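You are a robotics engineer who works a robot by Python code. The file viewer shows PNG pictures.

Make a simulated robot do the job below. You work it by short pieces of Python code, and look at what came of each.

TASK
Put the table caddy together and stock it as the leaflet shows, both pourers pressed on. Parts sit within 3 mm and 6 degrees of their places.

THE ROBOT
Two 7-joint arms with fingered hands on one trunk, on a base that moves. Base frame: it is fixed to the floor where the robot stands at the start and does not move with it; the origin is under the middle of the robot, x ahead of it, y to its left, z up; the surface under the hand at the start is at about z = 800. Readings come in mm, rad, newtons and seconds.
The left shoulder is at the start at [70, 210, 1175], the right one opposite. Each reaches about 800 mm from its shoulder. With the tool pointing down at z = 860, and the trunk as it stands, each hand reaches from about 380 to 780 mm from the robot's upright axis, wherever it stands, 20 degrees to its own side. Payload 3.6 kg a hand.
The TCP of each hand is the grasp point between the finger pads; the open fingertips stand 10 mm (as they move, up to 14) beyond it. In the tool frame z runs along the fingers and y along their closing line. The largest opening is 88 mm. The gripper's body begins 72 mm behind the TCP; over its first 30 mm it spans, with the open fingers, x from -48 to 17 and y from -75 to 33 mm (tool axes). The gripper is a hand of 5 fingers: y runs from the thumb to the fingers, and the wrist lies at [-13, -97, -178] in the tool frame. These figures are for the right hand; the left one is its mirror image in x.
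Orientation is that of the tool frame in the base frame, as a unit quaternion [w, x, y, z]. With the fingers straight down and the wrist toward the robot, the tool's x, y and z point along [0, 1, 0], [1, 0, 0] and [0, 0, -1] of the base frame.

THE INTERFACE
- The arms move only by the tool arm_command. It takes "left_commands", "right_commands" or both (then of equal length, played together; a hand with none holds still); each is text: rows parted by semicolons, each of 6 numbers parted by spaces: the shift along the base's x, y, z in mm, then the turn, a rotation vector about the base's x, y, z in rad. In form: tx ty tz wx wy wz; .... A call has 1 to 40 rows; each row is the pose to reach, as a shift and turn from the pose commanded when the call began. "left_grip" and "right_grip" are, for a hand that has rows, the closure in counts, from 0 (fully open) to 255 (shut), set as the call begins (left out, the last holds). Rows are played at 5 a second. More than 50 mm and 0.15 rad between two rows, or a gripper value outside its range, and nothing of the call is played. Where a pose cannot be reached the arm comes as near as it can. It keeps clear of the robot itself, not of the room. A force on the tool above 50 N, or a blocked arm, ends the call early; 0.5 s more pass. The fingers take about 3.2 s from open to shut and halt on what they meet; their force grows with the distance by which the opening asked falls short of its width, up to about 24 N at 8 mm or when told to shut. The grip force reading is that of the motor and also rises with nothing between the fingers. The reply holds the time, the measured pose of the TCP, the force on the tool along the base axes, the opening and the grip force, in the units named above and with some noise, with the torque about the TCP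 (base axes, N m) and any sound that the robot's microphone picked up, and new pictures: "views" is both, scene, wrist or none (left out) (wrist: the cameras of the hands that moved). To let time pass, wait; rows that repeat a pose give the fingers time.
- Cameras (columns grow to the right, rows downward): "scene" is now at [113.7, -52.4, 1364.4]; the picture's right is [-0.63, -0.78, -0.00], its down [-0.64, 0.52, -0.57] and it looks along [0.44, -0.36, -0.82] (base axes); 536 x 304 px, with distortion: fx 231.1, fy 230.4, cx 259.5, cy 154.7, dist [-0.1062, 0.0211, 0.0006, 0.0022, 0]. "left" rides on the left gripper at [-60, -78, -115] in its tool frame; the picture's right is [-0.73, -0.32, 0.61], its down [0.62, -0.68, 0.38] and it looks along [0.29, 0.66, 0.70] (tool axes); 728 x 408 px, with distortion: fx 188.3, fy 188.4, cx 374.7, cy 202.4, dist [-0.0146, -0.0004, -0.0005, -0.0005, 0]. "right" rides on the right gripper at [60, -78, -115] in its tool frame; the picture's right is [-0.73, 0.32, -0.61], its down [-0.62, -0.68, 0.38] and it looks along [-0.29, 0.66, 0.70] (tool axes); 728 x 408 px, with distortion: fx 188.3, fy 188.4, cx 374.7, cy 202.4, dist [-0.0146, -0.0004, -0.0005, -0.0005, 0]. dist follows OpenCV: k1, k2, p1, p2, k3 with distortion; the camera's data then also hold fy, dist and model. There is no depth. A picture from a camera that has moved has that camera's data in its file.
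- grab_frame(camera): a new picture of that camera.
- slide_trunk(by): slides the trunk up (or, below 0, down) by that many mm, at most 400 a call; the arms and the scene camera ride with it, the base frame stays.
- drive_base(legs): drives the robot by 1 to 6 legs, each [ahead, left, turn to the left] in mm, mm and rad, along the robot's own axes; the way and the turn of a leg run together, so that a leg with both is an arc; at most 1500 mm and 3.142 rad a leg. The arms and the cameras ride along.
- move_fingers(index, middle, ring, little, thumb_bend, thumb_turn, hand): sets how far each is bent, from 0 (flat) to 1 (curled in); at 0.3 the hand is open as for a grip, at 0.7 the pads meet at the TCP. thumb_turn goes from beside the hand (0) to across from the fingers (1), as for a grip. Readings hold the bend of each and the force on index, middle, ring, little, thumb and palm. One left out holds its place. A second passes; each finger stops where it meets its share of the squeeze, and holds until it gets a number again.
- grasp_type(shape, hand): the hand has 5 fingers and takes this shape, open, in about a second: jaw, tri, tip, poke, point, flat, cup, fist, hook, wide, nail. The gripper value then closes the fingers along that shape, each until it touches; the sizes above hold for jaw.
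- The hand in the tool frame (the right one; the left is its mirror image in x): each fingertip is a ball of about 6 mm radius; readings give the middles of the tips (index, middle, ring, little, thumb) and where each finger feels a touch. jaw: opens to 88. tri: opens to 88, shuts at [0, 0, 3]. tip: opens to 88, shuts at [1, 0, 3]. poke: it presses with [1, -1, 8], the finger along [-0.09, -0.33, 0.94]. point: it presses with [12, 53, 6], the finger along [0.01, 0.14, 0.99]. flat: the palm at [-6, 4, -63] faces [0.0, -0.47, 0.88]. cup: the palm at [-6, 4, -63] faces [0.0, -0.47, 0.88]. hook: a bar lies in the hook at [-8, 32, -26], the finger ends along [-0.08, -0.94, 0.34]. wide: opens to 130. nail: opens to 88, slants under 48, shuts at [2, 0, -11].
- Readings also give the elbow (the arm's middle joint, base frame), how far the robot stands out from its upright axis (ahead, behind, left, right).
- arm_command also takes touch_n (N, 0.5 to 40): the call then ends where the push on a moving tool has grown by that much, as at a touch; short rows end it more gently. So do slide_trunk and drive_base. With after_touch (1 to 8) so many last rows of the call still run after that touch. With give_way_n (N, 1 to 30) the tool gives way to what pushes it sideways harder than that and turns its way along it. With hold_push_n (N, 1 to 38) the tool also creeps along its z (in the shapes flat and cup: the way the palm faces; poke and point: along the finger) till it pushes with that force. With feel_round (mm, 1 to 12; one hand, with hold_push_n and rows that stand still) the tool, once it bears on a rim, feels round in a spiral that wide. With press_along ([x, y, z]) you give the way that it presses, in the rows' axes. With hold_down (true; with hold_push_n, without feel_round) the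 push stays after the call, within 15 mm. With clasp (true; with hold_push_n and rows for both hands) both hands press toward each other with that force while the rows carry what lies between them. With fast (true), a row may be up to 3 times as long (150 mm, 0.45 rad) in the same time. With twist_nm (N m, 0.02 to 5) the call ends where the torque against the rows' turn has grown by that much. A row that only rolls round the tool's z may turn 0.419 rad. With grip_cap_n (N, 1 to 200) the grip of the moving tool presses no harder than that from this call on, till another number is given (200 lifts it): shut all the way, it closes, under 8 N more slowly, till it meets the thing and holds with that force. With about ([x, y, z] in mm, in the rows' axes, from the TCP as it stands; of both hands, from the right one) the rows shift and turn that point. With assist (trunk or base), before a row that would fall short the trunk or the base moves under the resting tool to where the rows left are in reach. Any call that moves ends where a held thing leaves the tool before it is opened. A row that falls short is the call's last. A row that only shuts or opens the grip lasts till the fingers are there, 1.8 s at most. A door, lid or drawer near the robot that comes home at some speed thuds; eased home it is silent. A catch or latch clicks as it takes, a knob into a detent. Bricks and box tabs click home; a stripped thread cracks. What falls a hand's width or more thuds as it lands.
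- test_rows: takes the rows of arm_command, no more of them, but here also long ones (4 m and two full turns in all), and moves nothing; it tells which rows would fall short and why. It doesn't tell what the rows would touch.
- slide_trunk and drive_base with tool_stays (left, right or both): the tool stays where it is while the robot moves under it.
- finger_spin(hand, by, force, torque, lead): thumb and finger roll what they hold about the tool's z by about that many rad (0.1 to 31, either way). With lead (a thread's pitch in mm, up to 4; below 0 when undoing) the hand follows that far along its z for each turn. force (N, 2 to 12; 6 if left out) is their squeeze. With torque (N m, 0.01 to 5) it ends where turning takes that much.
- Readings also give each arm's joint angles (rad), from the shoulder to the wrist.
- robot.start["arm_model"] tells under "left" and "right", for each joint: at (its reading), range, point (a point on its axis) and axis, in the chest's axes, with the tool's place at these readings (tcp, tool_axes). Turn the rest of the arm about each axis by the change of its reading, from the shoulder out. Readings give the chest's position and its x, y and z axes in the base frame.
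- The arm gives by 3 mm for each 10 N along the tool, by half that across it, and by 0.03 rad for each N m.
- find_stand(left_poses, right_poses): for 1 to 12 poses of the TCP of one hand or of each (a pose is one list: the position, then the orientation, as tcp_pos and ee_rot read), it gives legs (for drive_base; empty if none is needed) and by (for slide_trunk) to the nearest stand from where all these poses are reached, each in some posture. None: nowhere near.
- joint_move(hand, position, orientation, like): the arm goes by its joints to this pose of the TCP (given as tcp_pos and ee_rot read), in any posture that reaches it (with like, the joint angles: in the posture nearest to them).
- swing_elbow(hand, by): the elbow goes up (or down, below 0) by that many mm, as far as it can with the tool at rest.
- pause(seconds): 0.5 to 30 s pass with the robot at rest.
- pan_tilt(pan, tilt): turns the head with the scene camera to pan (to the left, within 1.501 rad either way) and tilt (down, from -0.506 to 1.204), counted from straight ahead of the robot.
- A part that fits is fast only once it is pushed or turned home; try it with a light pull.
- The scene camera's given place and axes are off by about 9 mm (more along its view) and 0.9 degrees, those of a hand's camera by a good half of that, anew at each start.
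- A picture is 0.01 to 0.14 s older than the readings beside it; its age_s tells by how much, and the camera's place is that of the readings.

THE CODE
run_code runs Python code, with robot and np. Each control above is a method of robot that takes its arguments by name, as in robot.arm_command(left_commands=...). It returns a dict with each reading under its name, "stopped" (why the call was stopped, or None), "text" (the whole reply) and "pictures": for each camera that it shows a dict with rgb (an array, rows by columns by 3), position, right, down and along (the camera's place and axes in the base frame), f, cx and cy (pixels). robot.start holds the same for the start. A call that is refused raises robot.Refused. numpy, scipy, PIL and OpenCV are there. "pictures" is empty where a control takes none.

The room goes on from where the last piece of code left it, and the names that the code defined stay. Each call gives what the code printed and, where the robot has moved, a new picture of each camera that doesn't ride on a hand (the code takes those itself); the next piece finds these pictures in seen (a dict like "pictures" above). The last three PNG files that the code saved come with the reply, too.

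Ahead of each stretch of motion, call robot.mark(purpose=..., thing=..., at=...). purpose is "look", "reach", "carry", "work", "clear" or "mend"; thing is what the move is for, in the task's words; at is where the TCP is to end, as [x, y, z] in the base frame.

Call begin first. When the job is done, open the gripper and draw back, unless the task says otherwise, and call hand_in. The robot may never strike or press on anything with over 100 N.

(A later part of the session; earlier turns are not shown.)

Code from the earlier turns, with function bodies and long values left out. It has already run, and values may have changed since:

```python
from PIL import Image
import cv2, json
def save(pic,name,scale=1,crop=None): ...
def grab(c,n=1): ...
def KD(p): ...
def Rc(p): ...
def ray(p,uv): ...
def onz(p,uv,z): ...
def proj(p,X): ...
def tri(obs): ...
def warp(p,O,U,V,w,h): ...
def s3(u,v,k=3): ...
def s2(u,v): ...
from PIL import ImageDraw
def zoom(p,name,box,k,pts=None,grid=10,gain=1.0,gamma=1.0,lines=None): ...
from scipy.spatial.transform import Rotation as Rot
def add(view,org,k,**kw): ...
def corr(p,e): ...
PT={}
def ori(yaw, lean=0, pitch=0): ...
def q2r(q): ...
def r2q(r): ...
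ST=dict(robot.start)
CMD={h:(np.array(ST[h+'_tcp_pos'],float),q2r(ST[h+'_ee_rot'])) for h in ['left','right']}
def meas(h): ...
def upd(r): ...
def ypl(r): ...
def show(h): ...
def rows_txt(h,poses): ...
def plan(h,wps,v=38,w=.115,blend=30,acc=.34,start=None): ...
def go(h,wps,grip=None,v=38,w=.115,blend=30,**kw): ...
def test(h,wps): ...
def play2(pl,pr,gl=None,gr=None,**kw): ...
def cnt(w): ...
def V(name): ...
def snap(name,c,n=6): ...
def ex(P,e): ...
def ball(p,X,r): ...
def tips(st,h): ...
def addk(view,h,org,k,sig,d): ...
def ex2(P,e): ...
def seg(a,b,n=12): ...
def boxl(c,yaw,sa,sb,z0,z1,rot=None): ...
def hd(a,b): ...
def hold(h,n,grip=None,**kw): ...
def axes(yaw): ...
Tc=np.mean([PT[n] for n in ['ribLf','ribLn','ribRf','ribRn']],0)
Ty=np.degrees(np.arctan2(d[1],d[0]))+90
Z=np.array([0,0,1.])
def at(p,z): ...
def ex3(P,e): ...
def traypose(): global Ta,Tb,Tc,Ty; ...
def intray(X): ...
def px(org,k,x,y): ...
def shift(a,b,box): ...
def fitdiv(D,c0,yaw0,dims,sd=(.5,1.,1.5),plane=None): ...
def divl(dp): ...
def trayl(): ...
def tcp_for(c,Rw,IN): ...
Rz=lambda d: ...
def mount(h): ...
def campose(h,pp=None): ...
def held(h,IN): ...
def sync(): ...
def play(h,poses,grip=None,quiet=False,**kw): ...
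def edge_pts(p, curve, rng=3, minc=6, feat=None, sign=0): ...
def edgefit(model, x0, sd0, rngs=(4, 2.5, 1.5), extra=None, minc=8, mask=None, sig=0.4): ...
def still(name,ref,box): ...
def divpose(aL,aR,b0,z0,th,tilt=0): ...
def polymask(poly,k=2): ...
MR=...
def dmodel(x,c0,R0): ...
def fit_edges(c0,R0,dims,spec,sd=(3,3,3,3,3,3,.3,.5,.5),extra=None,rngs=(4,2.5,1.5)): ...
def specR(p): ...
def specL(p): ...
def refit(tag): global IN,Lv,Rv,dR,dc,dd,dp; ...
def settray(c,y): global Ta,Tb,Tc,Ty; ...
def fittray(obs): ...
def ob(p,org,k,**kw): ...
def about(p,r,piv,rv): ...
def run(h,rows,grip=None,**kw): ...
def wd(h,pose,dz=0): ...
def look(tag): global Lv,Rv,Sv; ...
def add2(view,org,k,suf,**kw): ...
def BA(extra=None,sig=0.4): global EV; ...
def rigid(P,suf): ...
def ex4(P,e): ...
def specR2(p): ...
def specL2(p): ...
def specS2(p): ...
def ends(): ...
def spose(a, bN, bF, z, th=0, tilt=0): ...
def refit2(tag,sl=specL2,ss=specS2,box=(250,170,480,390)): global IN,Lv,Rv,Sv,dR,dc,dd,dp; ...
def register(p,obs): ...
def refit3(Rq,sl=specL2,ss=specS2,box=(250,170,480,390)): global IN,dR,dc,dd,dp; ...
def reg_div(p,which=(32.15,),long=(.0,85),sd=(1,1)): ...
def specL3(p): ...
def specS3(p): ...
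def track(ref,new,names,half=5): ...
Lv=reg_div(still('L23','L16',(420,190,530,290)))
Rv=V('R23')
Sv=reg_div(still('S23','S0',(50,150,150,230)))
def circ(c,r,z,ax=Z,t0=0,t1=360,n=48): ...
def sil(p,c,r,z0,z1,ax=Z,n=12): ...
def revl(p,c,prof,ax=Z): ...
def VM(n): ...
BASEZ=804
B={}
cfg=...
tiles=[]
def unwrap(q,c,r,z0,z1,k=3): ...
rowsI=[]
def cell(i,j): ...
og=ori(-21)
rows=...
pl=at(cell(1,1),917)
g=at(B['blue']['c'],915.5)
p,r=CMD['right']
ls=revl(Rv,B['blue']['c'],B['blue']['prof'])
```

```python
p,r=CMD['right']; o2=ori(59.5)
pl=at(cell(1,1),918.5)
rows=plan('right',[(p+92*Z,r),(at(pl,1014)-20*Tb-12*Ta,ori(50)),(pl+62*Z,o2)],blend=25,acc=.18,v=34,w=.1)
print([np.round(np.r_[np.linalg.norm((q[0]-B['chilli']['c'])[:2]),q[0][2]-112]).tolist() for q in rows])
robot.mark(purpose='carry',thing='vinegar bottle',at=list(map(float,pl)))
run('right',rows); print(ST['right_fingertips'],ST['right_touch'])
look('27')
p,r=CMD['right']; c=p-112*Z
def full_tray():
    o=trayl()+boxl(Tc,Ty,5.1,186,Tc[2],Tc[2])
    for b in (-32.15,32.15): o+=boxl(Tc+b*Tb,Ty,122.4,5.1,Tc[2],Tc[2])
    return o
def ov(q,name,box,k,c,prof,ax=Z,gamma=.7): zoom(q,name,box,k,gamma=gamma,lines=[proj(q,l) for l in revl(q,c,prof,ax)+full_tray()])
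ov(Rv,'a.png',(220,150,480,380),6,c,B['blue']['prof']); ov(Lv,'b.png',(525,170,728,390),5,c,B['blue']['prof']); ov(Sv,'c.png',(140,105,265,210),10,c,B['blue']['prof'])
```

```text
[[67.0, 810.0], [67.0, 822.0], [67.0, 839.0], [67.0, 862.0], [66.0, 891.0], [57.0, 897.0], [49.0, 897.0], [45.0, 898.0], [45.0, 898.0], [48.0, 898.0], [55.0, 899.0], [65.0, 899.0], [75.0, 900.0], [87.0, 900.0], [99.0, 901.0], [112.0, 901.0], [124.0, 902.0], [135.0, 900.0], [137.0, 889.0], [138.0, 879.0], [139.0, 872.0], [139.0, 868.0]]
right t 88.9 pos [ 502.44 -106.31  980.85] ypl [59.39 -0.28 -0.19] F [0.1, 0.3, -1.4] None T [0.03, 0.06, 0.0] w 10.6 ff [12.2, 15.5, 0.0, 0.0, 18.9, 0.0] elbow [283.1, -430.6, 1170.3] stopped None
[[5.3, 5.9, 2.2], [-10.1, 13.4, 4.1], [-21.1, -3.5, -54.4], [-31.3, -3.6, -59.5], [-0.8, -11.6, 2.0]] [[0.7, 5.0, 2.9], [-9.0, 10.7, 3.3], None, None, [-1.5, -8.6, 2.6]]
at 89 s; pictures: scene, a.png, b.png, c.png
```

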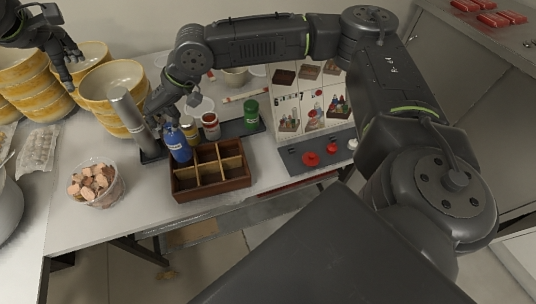

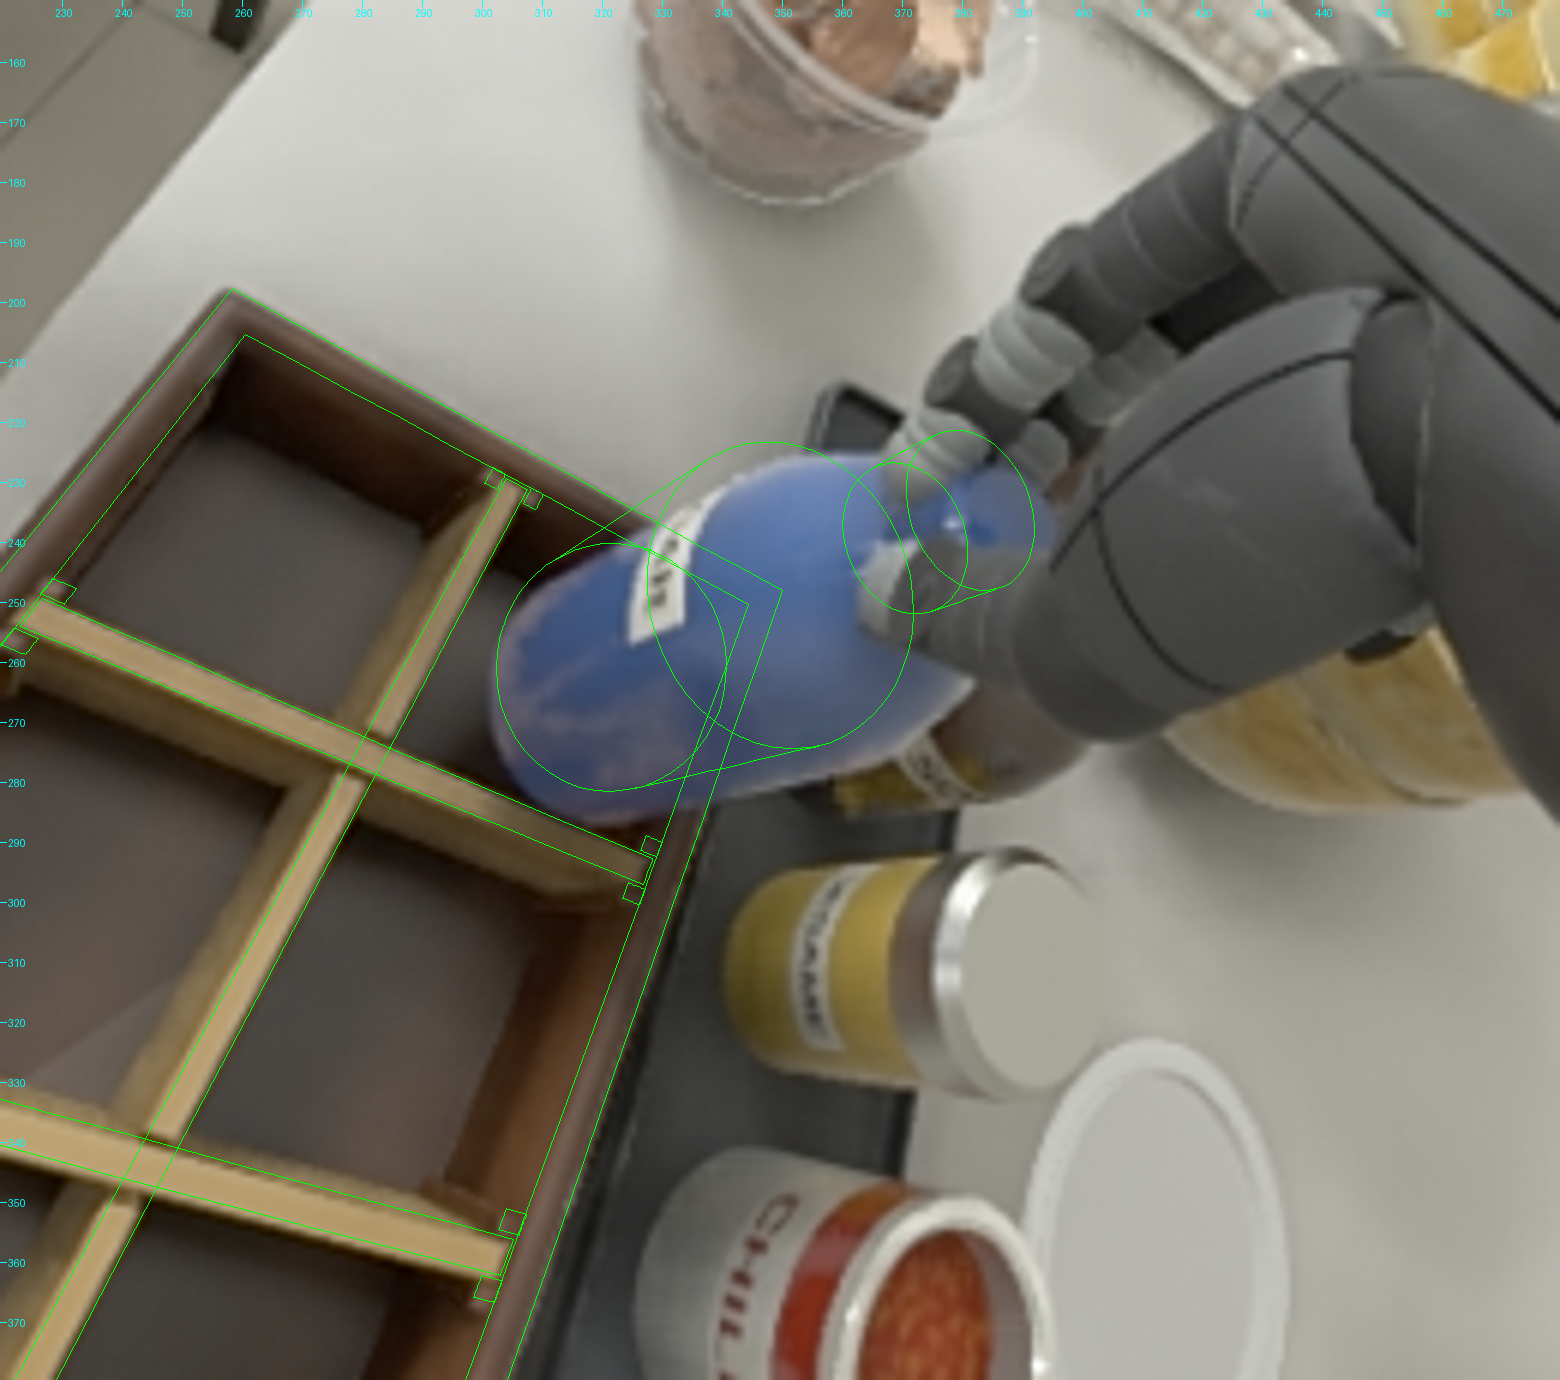

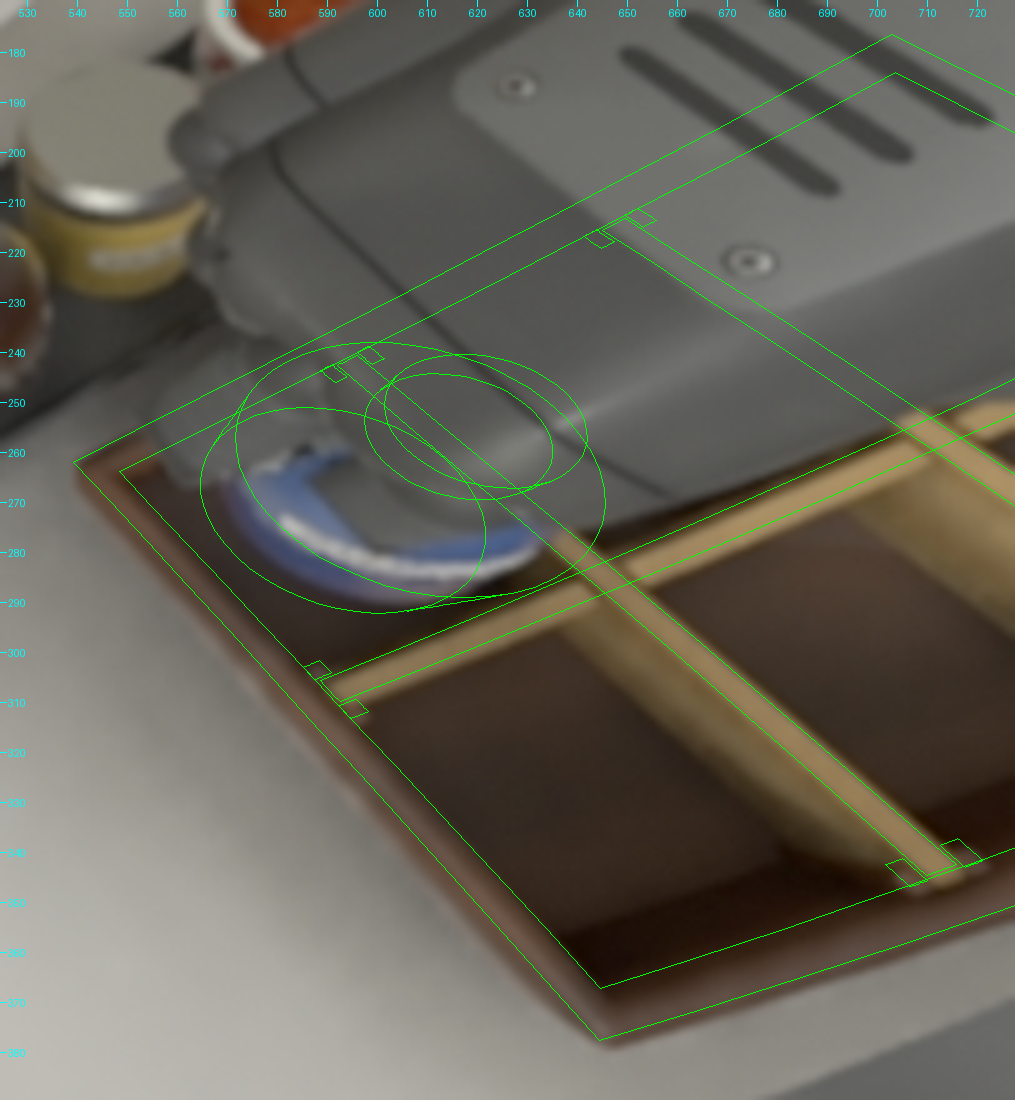

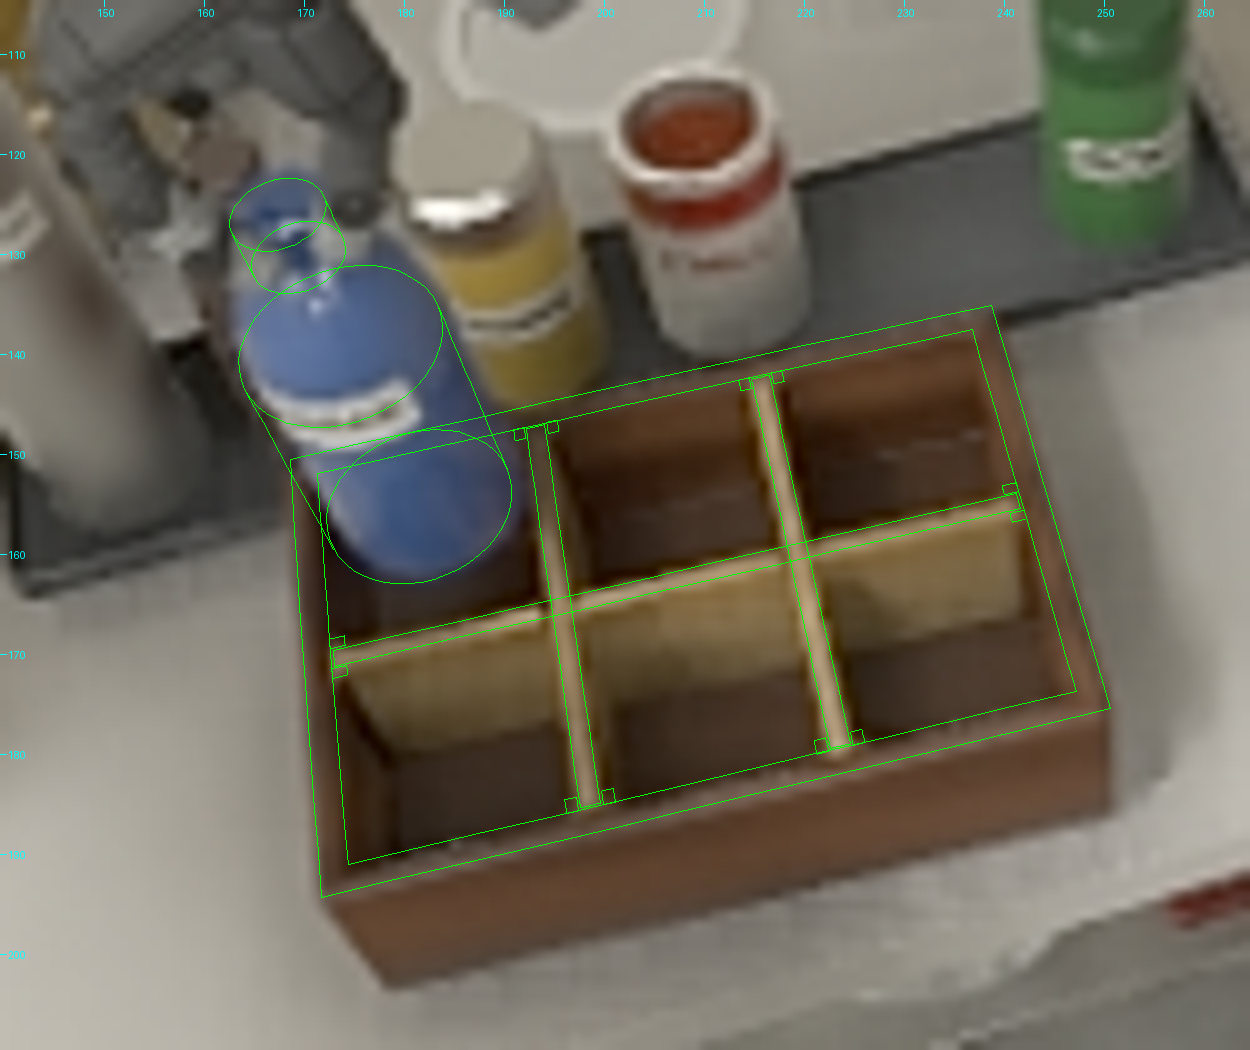

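```python
def tray_edges():
    o=[]
    for b in (-32.15,32.15):
        for s in (-2.55,2.55):
            for a0,a1 in ((6,55),(-55,-6)): o.append(seg(Tc+(b+s)*Tb+a0*Ta,Tc+(b+s)*Tb+a1*Ta,8))
    for s in (-2.55,2.55):
        for b0,b1 in ((40,87),(-24,24),(-87,-40)): o.append(seg(Tc+s*Ta+b0*Tb,Tc+s*Ta+b1*Tb,8))
    return o
def occl(q,objs):
    H,W=q['rgb'].shape[:2]; m=np.zeros((H,W),np.uint8)
    for c,r,h in objs:
        uv=proj(q,np.vstack([circ(c,r+3,0),circ(c,r+3,h)])); uv=uv[uv[:,0]>-5000]
        if len(uv)>3: cv2.fillConvexPoly(m,cv2.convexHull(np.round(uv).astype(np.int32)),1)
    return m.astype(bool)
def reg6(p,objs=(),sd=1.2):
    q0=dict(p); q0['mask']=occl(p,objs)|p.get('mask',False)
    S_=np.array([sd,sd,sd,.0015,.0015,.0015]); ed=tray_edges()
    def model(x): q=corr(q0,x*S_); return [(q,l) for l in ed]
    x,s,res=edgefit(model,np.zeros(6),np.ones(6),rngs=(2.2,1.2) if p['f']<200 else (1.,.8),minc=4)
    q=corr(p,x*S_); print('reg',(q['position']-p['position']),'px',(proj(q,Tc)-proj(p,Tc)),'n',sum(a for a,b in res)); return q
def axv(x): v=np.array([np.tan(np.radians(x[0])),np.tan(np.radians(x[1])),1]); v=v[0]*Ta+v[1]*Tb+Z; return v/np.linalg.norm(v)
def footarc(q,c,r,ax,z=0,half=75,n=16,far=False):
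    v=q['position']-c; v=v-(v@ax)*ax; v/=np.linalg.norm(v); v=-v if far else v; w=np.cross(ax,v); t=np.radians(np.linspace(-half,half,n))[:,None]
    return c+z*ax+r*(np.cos(t)*v+np.sin(t)*w)
def fitcyl(c0,r,spec,t0=(0,0),rngs=(5,3,1.5),sd=(4,4,1.5,3,3),extra=None):
    # spec: (picture,'sil',z0,z1) | (picture,'near'/'far',z,radius,half)
    def model(x):
        c=x[:3]; ax=axv(x[3:5]); o=[]
        for s in spec:
            if s[1]=='sil': o+=[(s[0],l) for l in sil(s[0],c,s[4] if len(s)>4 else r,s[2],s[3],ax)]
            else: o.append((s[0],footarc(s[0],c,s[3],ax,s[2],s[4],far=s[1]=='far')))
        return o
    x,s,res=edgefit(model,np.r_[c0,t0],np.array(sd),rngs=rngs,minc=3,extra=extra)
    print('foot',intray(x[:3]),'tilt',x[3:],'sd',s,res); return x[:3],axv(x[3:5])
def unwrap2(q,c,r,z0,z1,ax,k=4):
    ang=np.radians(np.arange(-120,120,1/4)); f=-Ta+(Ta@ax)*ax; g_=np.cross(ax,f); zz=np.arange(z1,z0,-1/k)
    N=np.cos(ang)[:,None]*f+np.sin(ang)[:,None]*g_; X=c+r*N[None]+zz[:,None,None]*ax
    uv=proj(q,X).astype(np.float32); a=np.clip(cv2.remap(np.asarray(q['rgb'],np.float32),uv[...,0],uv[...,1],cv2.INTER_CUBIC),0,255).astype(np.uint8)
    a[:,((q['position']-c-r*N)*N).sum(1)<0]=0
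    im=Image.fromarray(a); dr=ImageDraw.Draw(im)
    for t in range(-110,111,10): dr.line([((t+120)*4,0),((t+120)*4,6)],fill=(0,255,255)); dr.text(((t+120)*4-6,7),str(t),fill=(0,255,255))
    for t in (-57.3,57.3): dr.line([((t+120)*4,20),((t+120)*4,a.shape[0])],fill=(0,255,0))
    return np.array(im)
c0=c+3*Ta-5*Tb
ob_=[(c0,27,120)]
Rq=reg6(Rv,ob_); Sq=reg6(Sv,ob_); Lq=reg6(Lv,ob_)
cb,ab=fitcyl(c0,25,[(Rq,'sil',3,70),(Rq,'near',1,24.7,70),(Sq,'sil',3,70),(Sq,'near',1,24.7,70)],t0=(2,2.5),rngs=(3,2,1.5))
p,r=campose('right'); print('neck in tool',r.inv().apply(cb+109*ab-p))
ov(Rq,'a.png',(270,190,430,320),8,cb,B['blue']['prof'],ab); ov(Sq,'c.png',(150,110,215,175),14,cb,B['blue']['prof'],ab)
Image.fromarray(np.vstack([unwrap2(q,cb,25.3,45,85,ab) for q in (Rq,Sq,Lq)])).save('b.png')
```

```text
reg [ 1.16  0.08 -1.35] px [-1.15  0.25] n 100
reg [ 0.25 -0.38  0.23] px [-0.09  0.29] n 105
reg [ 0.91 -0.24  0.02] px [1.42 0.89] n 46
foot [34.56 57.96 12.25] tilt [3.21 2.77] sd [0.53 0.32 1.04 1.05 0.85] [(12, 0.04), (12, -0.22), (16, -0.03), (12, 0.38), (12, 0.32), (16, -0.13)]
neck in tool [-7.26  0.38  3.95]
at 89 s; pictures: a.png, c.png, b.png
```

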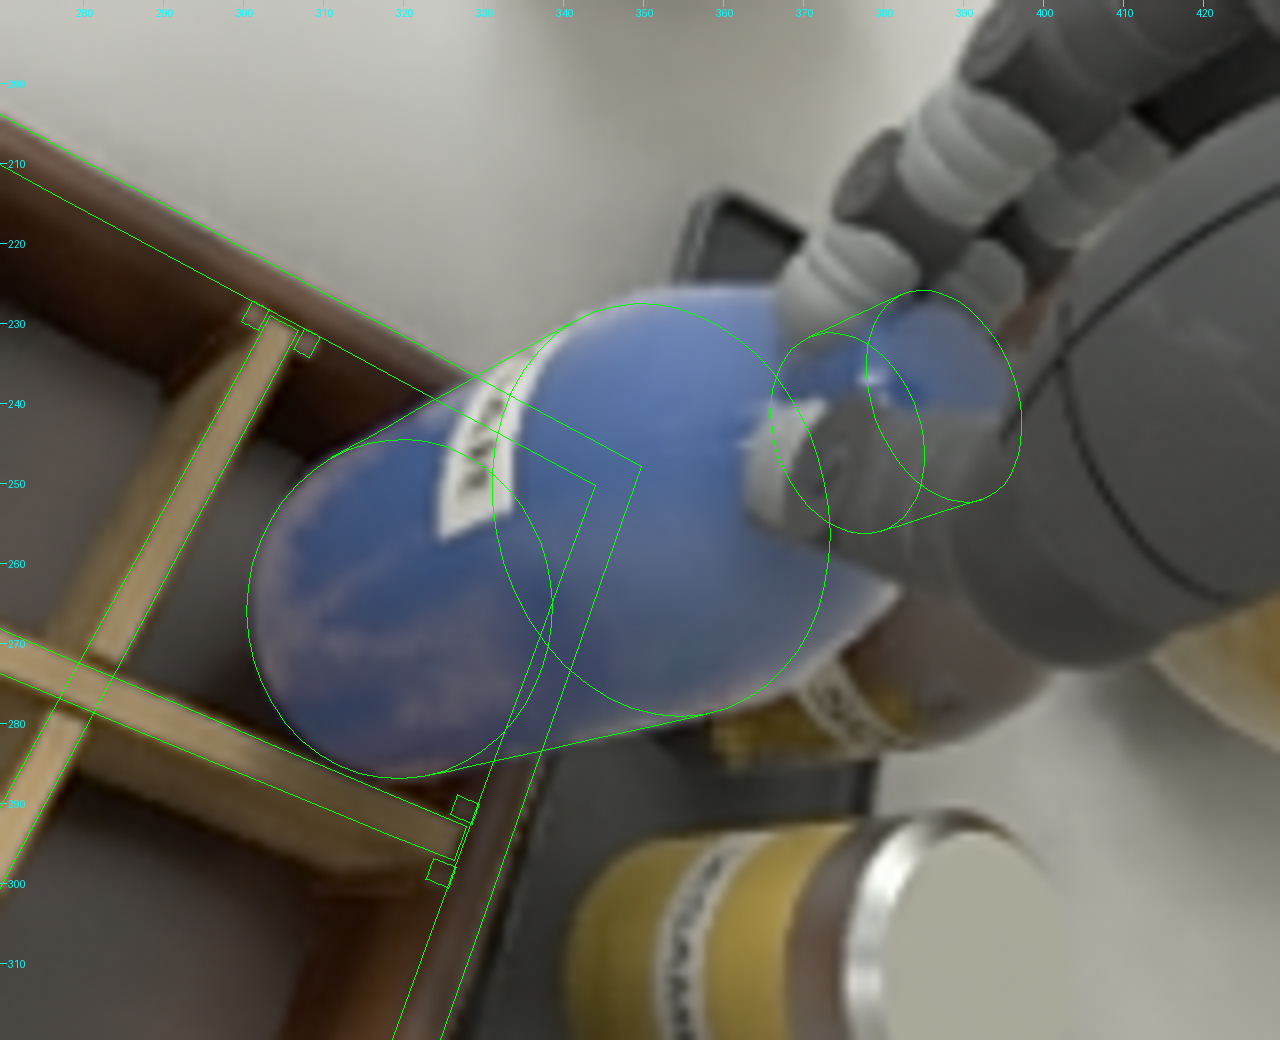

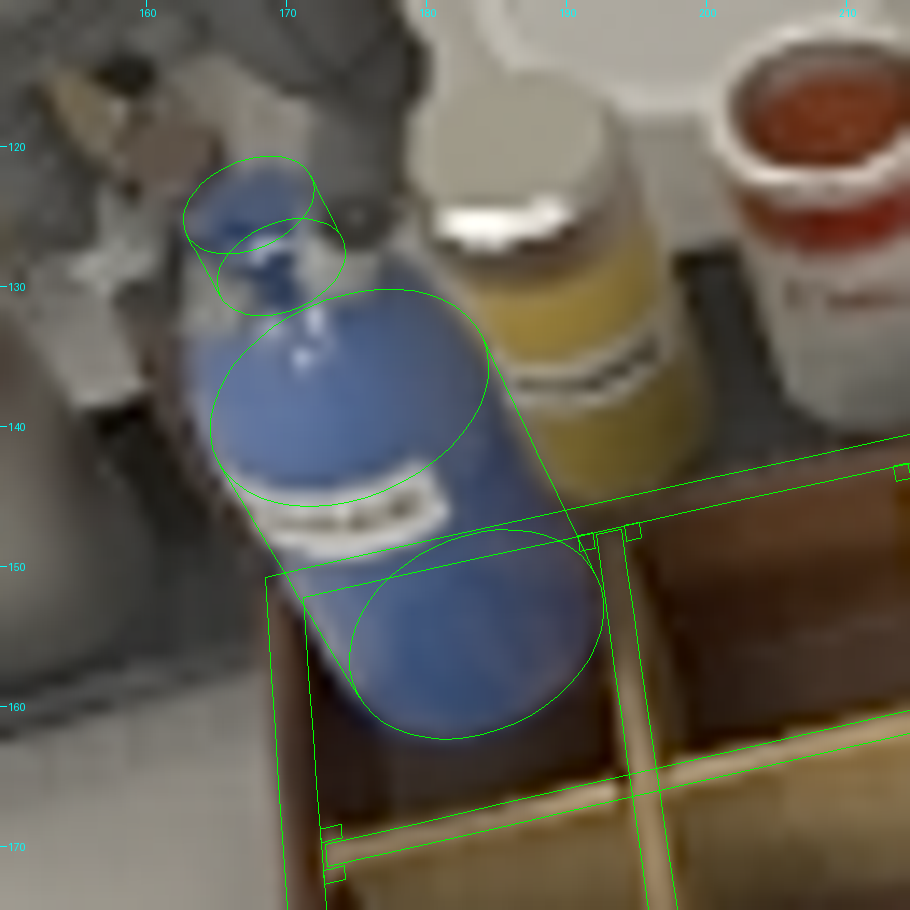

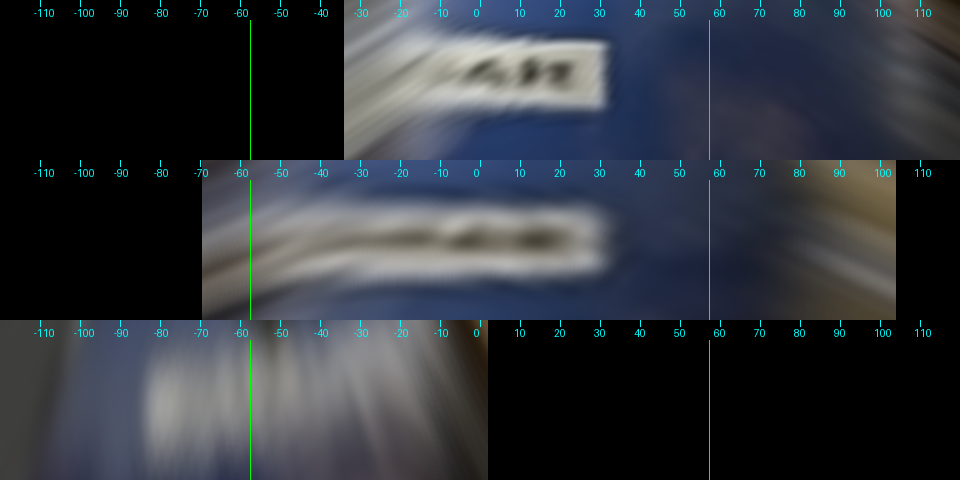

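```python
def upright(h,c,ax,target,dyaw=0,k=1.):
    p,r=CMD[h]; w=np.cross(ax,Z); Q=Rz(dyaw)*Rot.from_rotvec(k*w)
    return np.array(target)+Q.apply(p-c),Q*r
sync()
t1=upright('right',cb,ab,cell(1,1)+6*Z,26); print(t1[0],ypl(t1[1]))
rows=plan('right',[t1,(t1[0]-14*Z,t1[1])],v=8,w=.09,blend=3,acc=.4)
run('right',rows,grip_cap_n=11,touch_n=3); print(ST['right_fingertips'],ST['right_touch'])
look('28')
c0=cell(1,1)-8*Z; ob_=[(c0,27,120)]
Rq=reg6(Rv,ob_); Sq=reg6(Sv,ob_); Lq=reg6(Lv,ob_)
cb,ab=fitcyl(c0,25,[(Rq,'sil',12,70),(Rq,'near',1,24.7,70),(Sq,'sil',10,70),(Sq,'near',1,24.7,70)],t0=(0,0),rngs=(3,2,1.5),sd=(3,3,1,2,2))
p,r=campose('right'); print('neck in tool',r.inv().apply(cb+109*ab-p))
ov(Rq,'a.png',(270,190,430,320),8,cb,B['blue']['prof'],ab); ov(Sq,'c.png',(150,110,215,175),12,cb,B['blue']['prof'],ab)
Image.fromarray(np.vstack([unwrap2(q,cb,25.3,45,85,ab) for q in (Rq,Sq,Lq)])).save('b.png')
```

```text
[ 494.09 -105.3   974.52] [85.33  2.55  2.95]
right t 91.5 pos [ 495.99 -103.61  959.21] ypl [85.26  2.85  3.28] F [0.5, -0.8, -3.3] None T [-0.02, 0.05, -0.02] w 11.4 ff [3.8, 9.3, 0.0, 0.1, 8.9, 0.0] elbow [287.0, -424.6, 1151.5] stopped None
[[6.6, 6.3, 2.6], [-7.0, 15.5, 3.7], [-21.1, -3.5, -54.4], [-31.3, -3.6, -59.5], [-1.3, -13.0, 1.7]] [[3.1, 4.3, 2.5], [-6.8, 11.3, 3.4], None, None, [-2.4, -9.0, 2.1]]
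reg [-0.33 -0.75  0.03] px [ 0.92 -0.71] n 105
reg [ 0.27 -0.3   0.22] px [-0.04  0.27] n 100
reg [ 0.88 -0.25 -0.14] px [1.44 0.83] n 29
foot [31.69 67.03 -8.17] tilt [ 0.7  -0.26] sd [0.45 0.41 0.83 0.59 0.81] [(12, 0.03), (12, -0.01), (16, 0.0), (12, 0.14), (12, -0.05), (16, -0.13)]
neck in tool [-7.04  0.44  2.84]
at 92 s; pictures: scene, a.png, c.png, b.png
```

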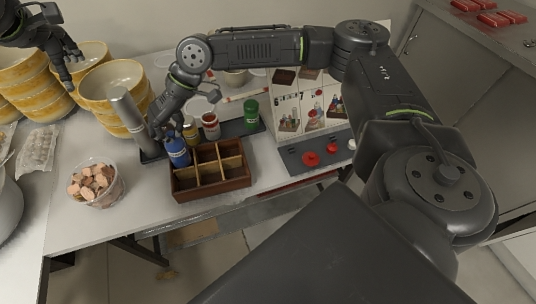

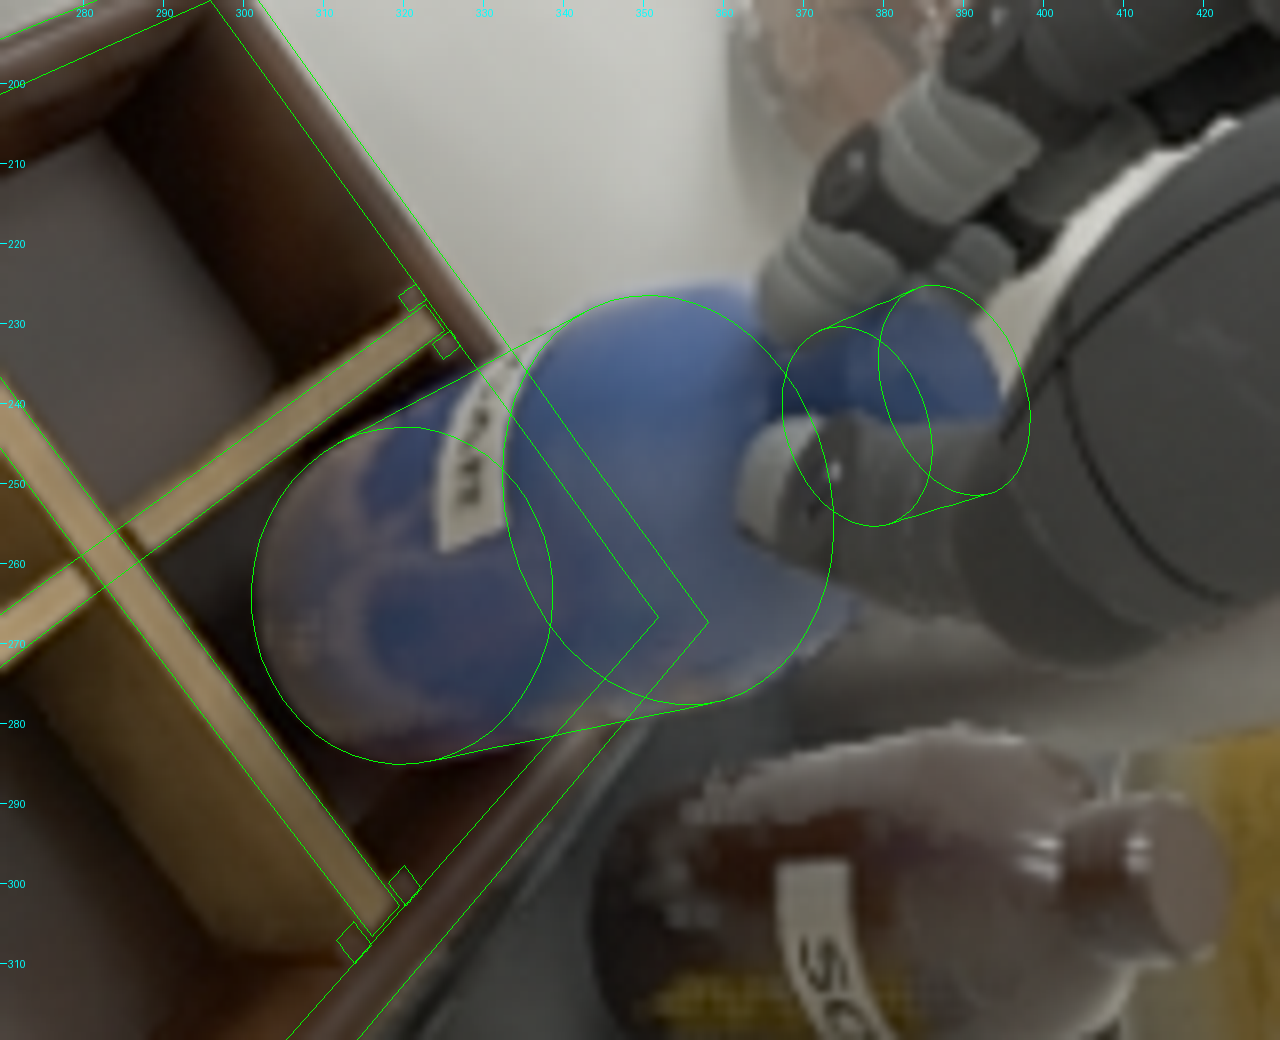

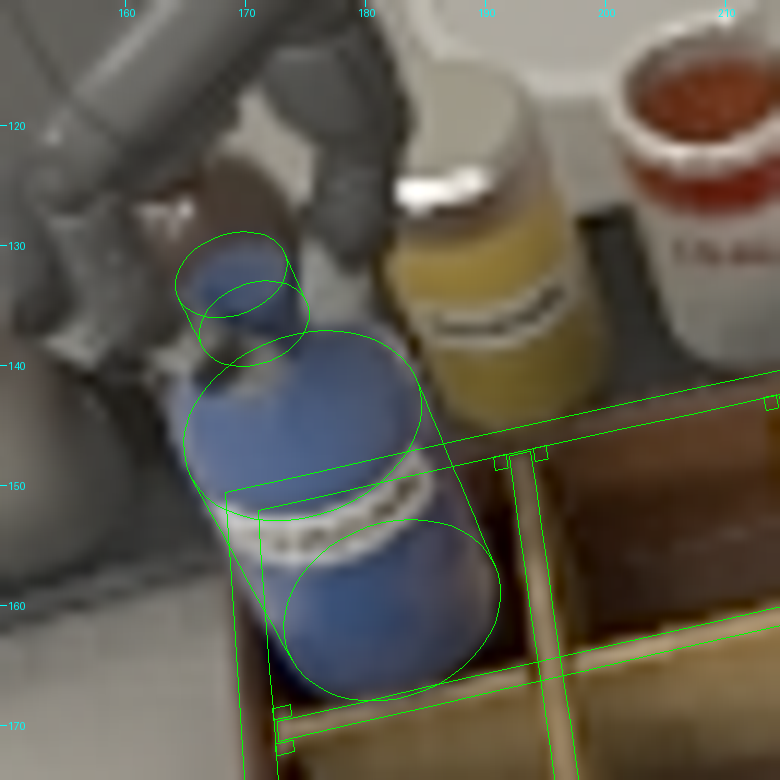

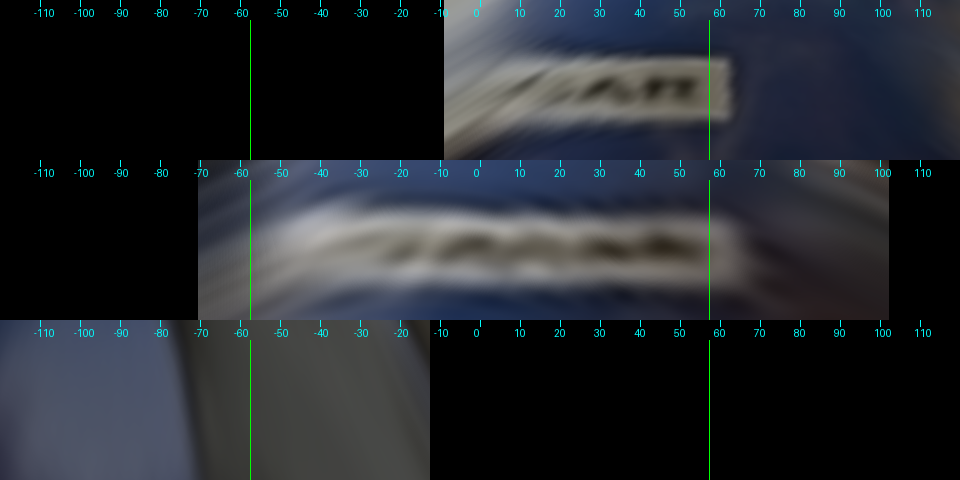

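```python
def lower(h,c,ax,ce,dyaw=0,k=0.,zf=-49.7,touch=3,over=5,**kw):
    sync(); p,r=CMD[h]; z0=intray(c)[2]
    t=upright(h,c,ax,ce+z0*Z,dyaw,k); D_=z0-zf
    ds=list(np.linspace(0,D_-6,max(2,int(np.ceil((D_-6)/5))+1))[1:])+list(D_+np.arange(-3,over+.1,1.5))
    rows=[]
    for d in ds:
        s=min(1,d/max(3,min(14,D_-6))); rows.append((p+(t[0]-p)*s-d*Z,Rot.from_rotvec(s*(t[1]*r.inv()).as_rotvec())*r))
    run(h,rows,touch_n=touch,**kw); print('went',CMD[h][0]-p,'of',-D_)
lower('right',cb,ab,cell(1,1),-6,0)
look('29')
c0=cell(1,1)-49.7*Z; ob_=[(c0,27,120)]
Rq=reg6(Rv,ob_); Sq=reg6(Sv,ob_); Lq=reg6(Lv,ob_)
cb,ab=fitcyl(c0,25,[(Rq,'sil',35,70),(Rq,'near',1,24.7,60),(Sq,'sil',45,70),(Lq,'near',1,24.7,70)],rngs=(2.5,1.5),sd=(2,2,.3,.7,.7))
ov(Rq,'a.png',(270,190,430,320),8,cb,B['blue']['prof'],ab); ov(Lq,'c.png',(530,220,670,330),8,cb,B['blue']['prof'],ab)
Image.fromarray(np.vstack([unwrap2(q,cb,25.3,45,85,ab) for q in (Rq,Sq,Lq)])).save('b.png')
```

```text
right t 94.5 pos [ 495.48 -106.16  921.32] ypl [79.38  2.62  3.2 ] F [1.2, -0.3, -0.5] None T [0.0, 0.02, 0.01] w 12.4 ff [2.0, 10.3, 0.0, 0.1, 9.8, 0.0] elbow [286.2, -430.0, 1137.2] stopped stopped in row 12 (right hand): the force on the tool changed by as much as was asked; the commanded pose now lies on the row's line, as far along as the tool got
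   >> stopped in row 12 (right hand): the force on the tool changed by as much as was asked; the commanded pose now lies on the row's line, as far along as the tool got
went [ -0.52  -2.55 -37.89] of -41.53347769369823
reg [-0.87  0.15 -1.06] px [1.43 0.39] n 88
reg [ 0.21 -0.33  0.2 ] px [-0.08  0.25] n 84
reg [ 0.74 -0.26  0.07] px [1.06 0.77] n 43
foot [ 31.9   64.91 -49.7 ] tilt [-0.04 -0.52] sd [0.35 0.43 0.3  0.51 0.5 ] [(12, 0.33), (12, -0.33), (6, 0.51), (12, 0.21), (12, -0.1), (16, -0.26)]
at 94 s; pictures: scene, a.png, c.png, b.png
```

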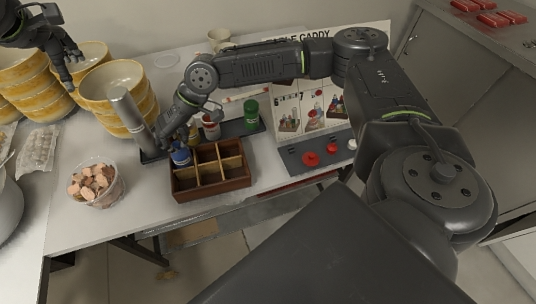

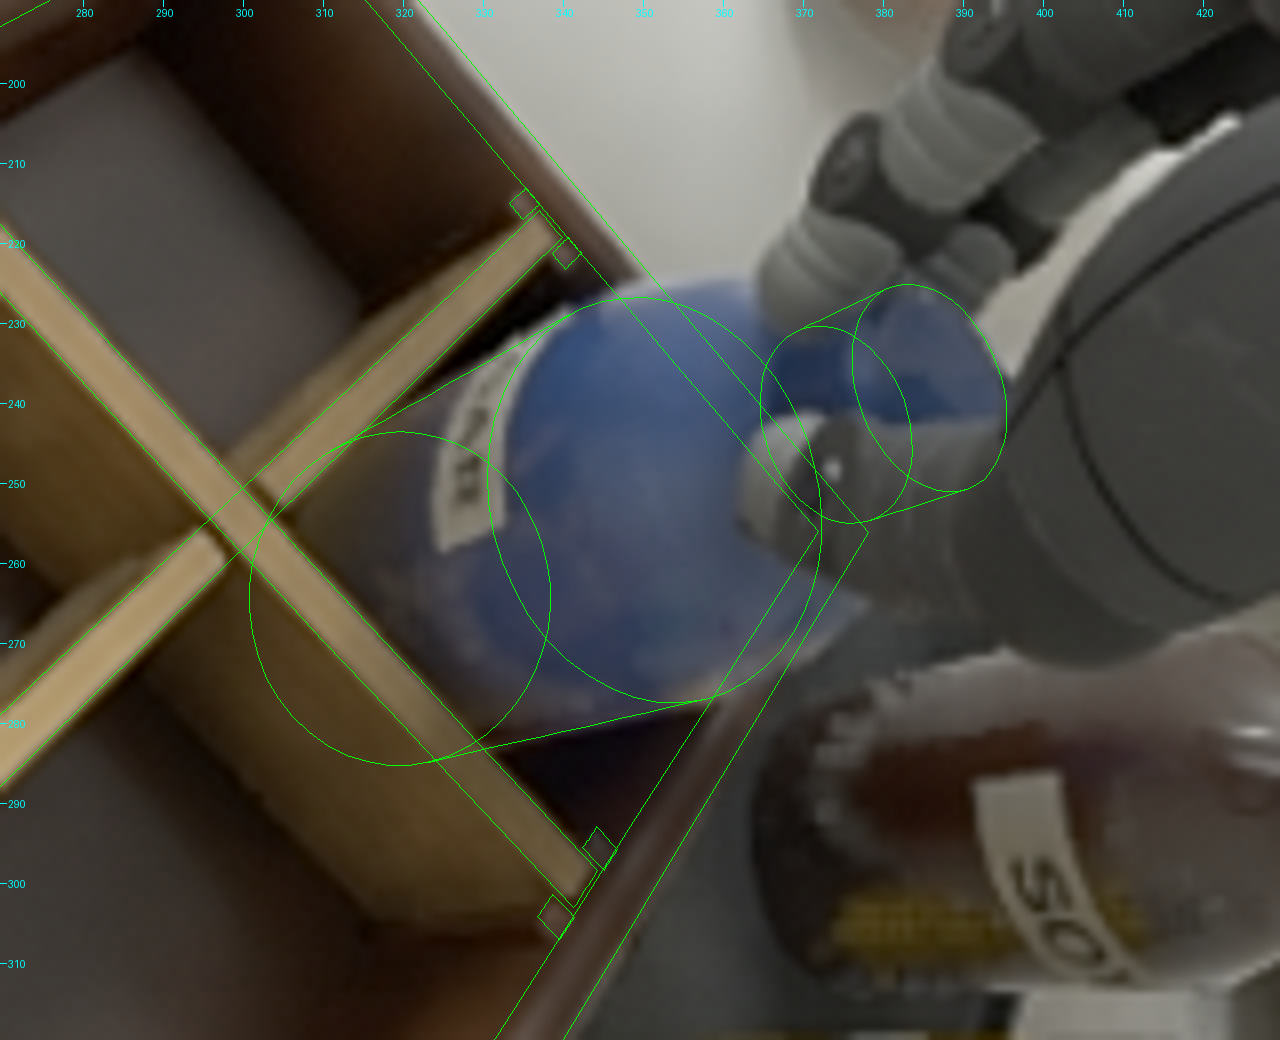

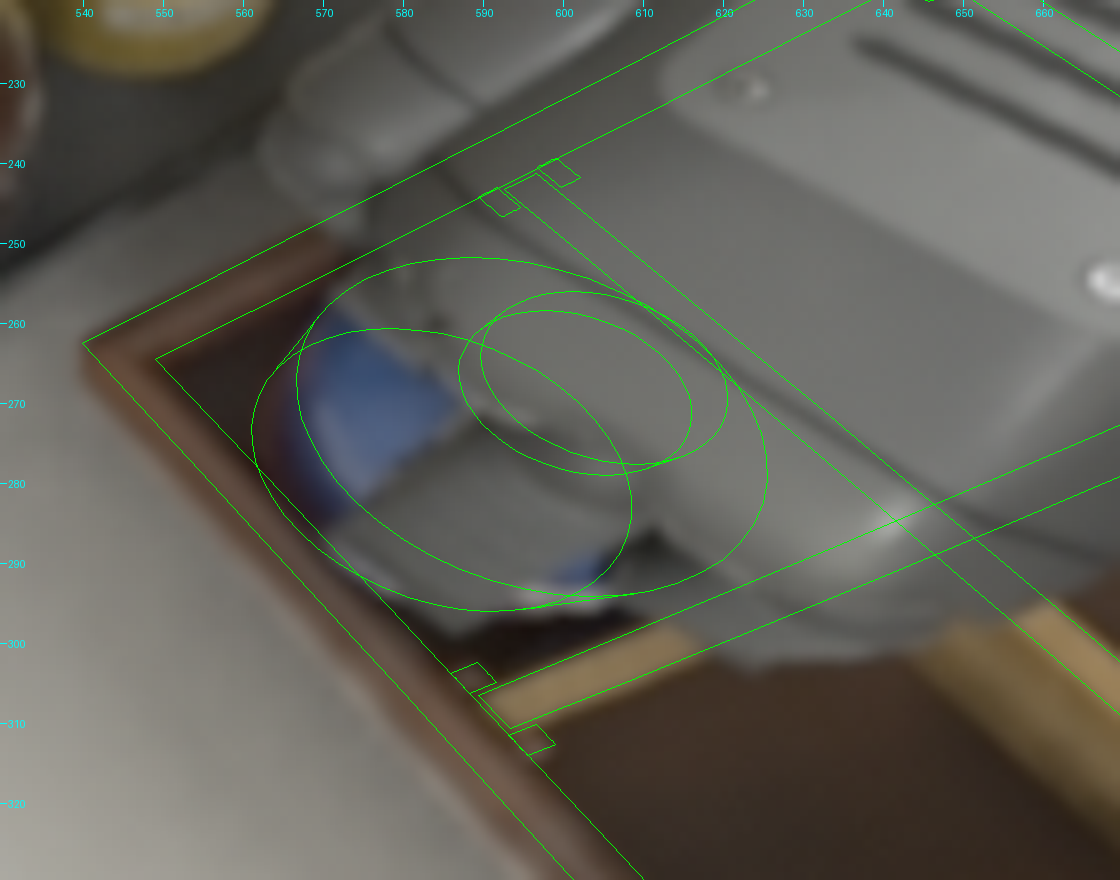

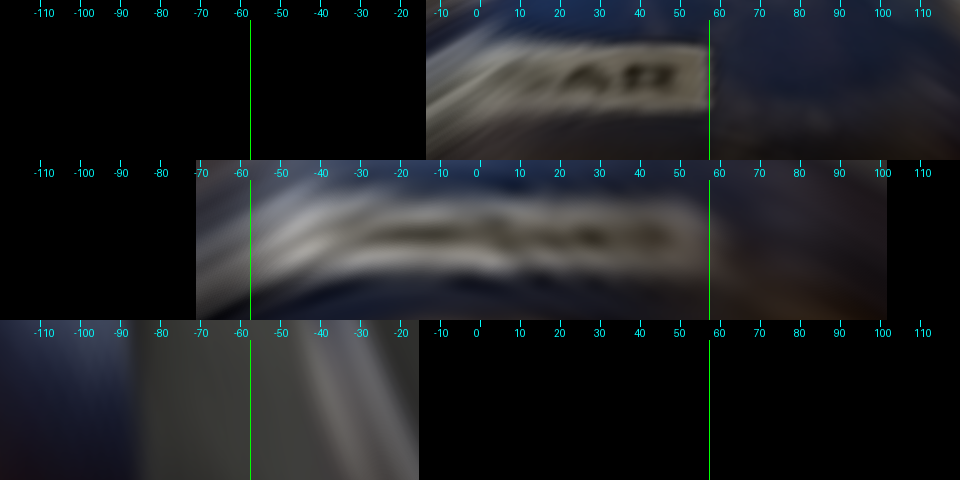

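```python
sync(); p,r=CMD['right']
robot.mark(purpose='clear',thing='vinegar bottle',at=[455,-240,985])
play('right',[(p,r)],cnt(42),quiet=True)
rows=plan('right',[(at(p,958),r),([455,-240,985],ori(55,5,0))],blend=20,acc=.25)
run('right',rows,grip=cnt(56),grip_cap_n=200)
look('30')
c0=cell(1,1)-49*Z; ob_=[(c0,27,120)]
Rq=reg6(Rv,ob_); Sq=reg6(Sv,ob_); Lq=reg6(Lv,ob_)
cb,ab=fitcyl(c0,25,[(Rq,'sil',40,70),(Sq,'sil',45,70),(Lq,'sil',20,70),(Lq,'far',118,10.7,90),(Rq,'far',118,10.7,80),(Lq,'far',72,25,60)],rngs=(2.5,1.5),sd=(2,2,1,.05,.05))
ov(Lq,'c.png',(530,200,700,330),7,cb,B['blue']['prof'],ab)
Image.fromarray(np.vstack([unwrap2(q,cb,25.3,45,85,ab) for q in (Rq,Sq,Lq)])).save('b.png')
def top(q,z,x1=700,y1=600,s=2.,n=600):
    im=Image.fromarray(warp(q,[x1,y1,z],[0,-s,0],[-s,0,0],n,n)); d=ImageDraw.Draw(im)
    for rr in (300,350,400): d.ellipse([(y1-rr)/s,(x1-rr)/s,(y1+rr)/s,(x1+rr)/s],outline=(0,255,0))
    return np.array(im)
Image.fromarray(np.vstack([np.hstack([top(V(v),z) for v in ('R0','L0','R21')]) for z in (0,200)])).save('a.png')
print(onz(V('S0'),(44,257),801),onz(V('S0'),(36,303),801),ST['stands out'])
```

```text
right t 98.3 pos [ 453.93 -241.15  984.32] ypl [55.19  5.17  0.05] F [-0.2, -0.1, -0.4] None T [0.01, -0.01, -0.04] w 53.5 ff [0.1, 0.1, 0.1, 0.1, 0.0, 0.1] elbow [165.3, -504.1, 1170.9] stopped None
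reg [ 0.3  -0.3   0.03] px [-0.26 -0.25] n 85
reg [ 0.14 -0.41  0.17] px [-0.14  0.24] n 82
reg [ 0.78 -0.41 -0.13] px [1.19 0.92] n 61
foot [ 31.74  65.1  -50.11] tilt [0.01 0.  ] sd [0.16 0.21 0.4  0.05 0.05] [(12, 0.14), (12, -0.36), (12, 0.13), (12, -0.12), (12, -0.01), (12, -0.39), (16, 0.21), (16, 0.09), (16, -0.02)]
[506.78 318.64 801.  ] [410.98 358.08 801.  ] [675.0, 267.0, 346.0, 571.0]
at 98 s; pictures: scene, c.png, b.png, a.png
```

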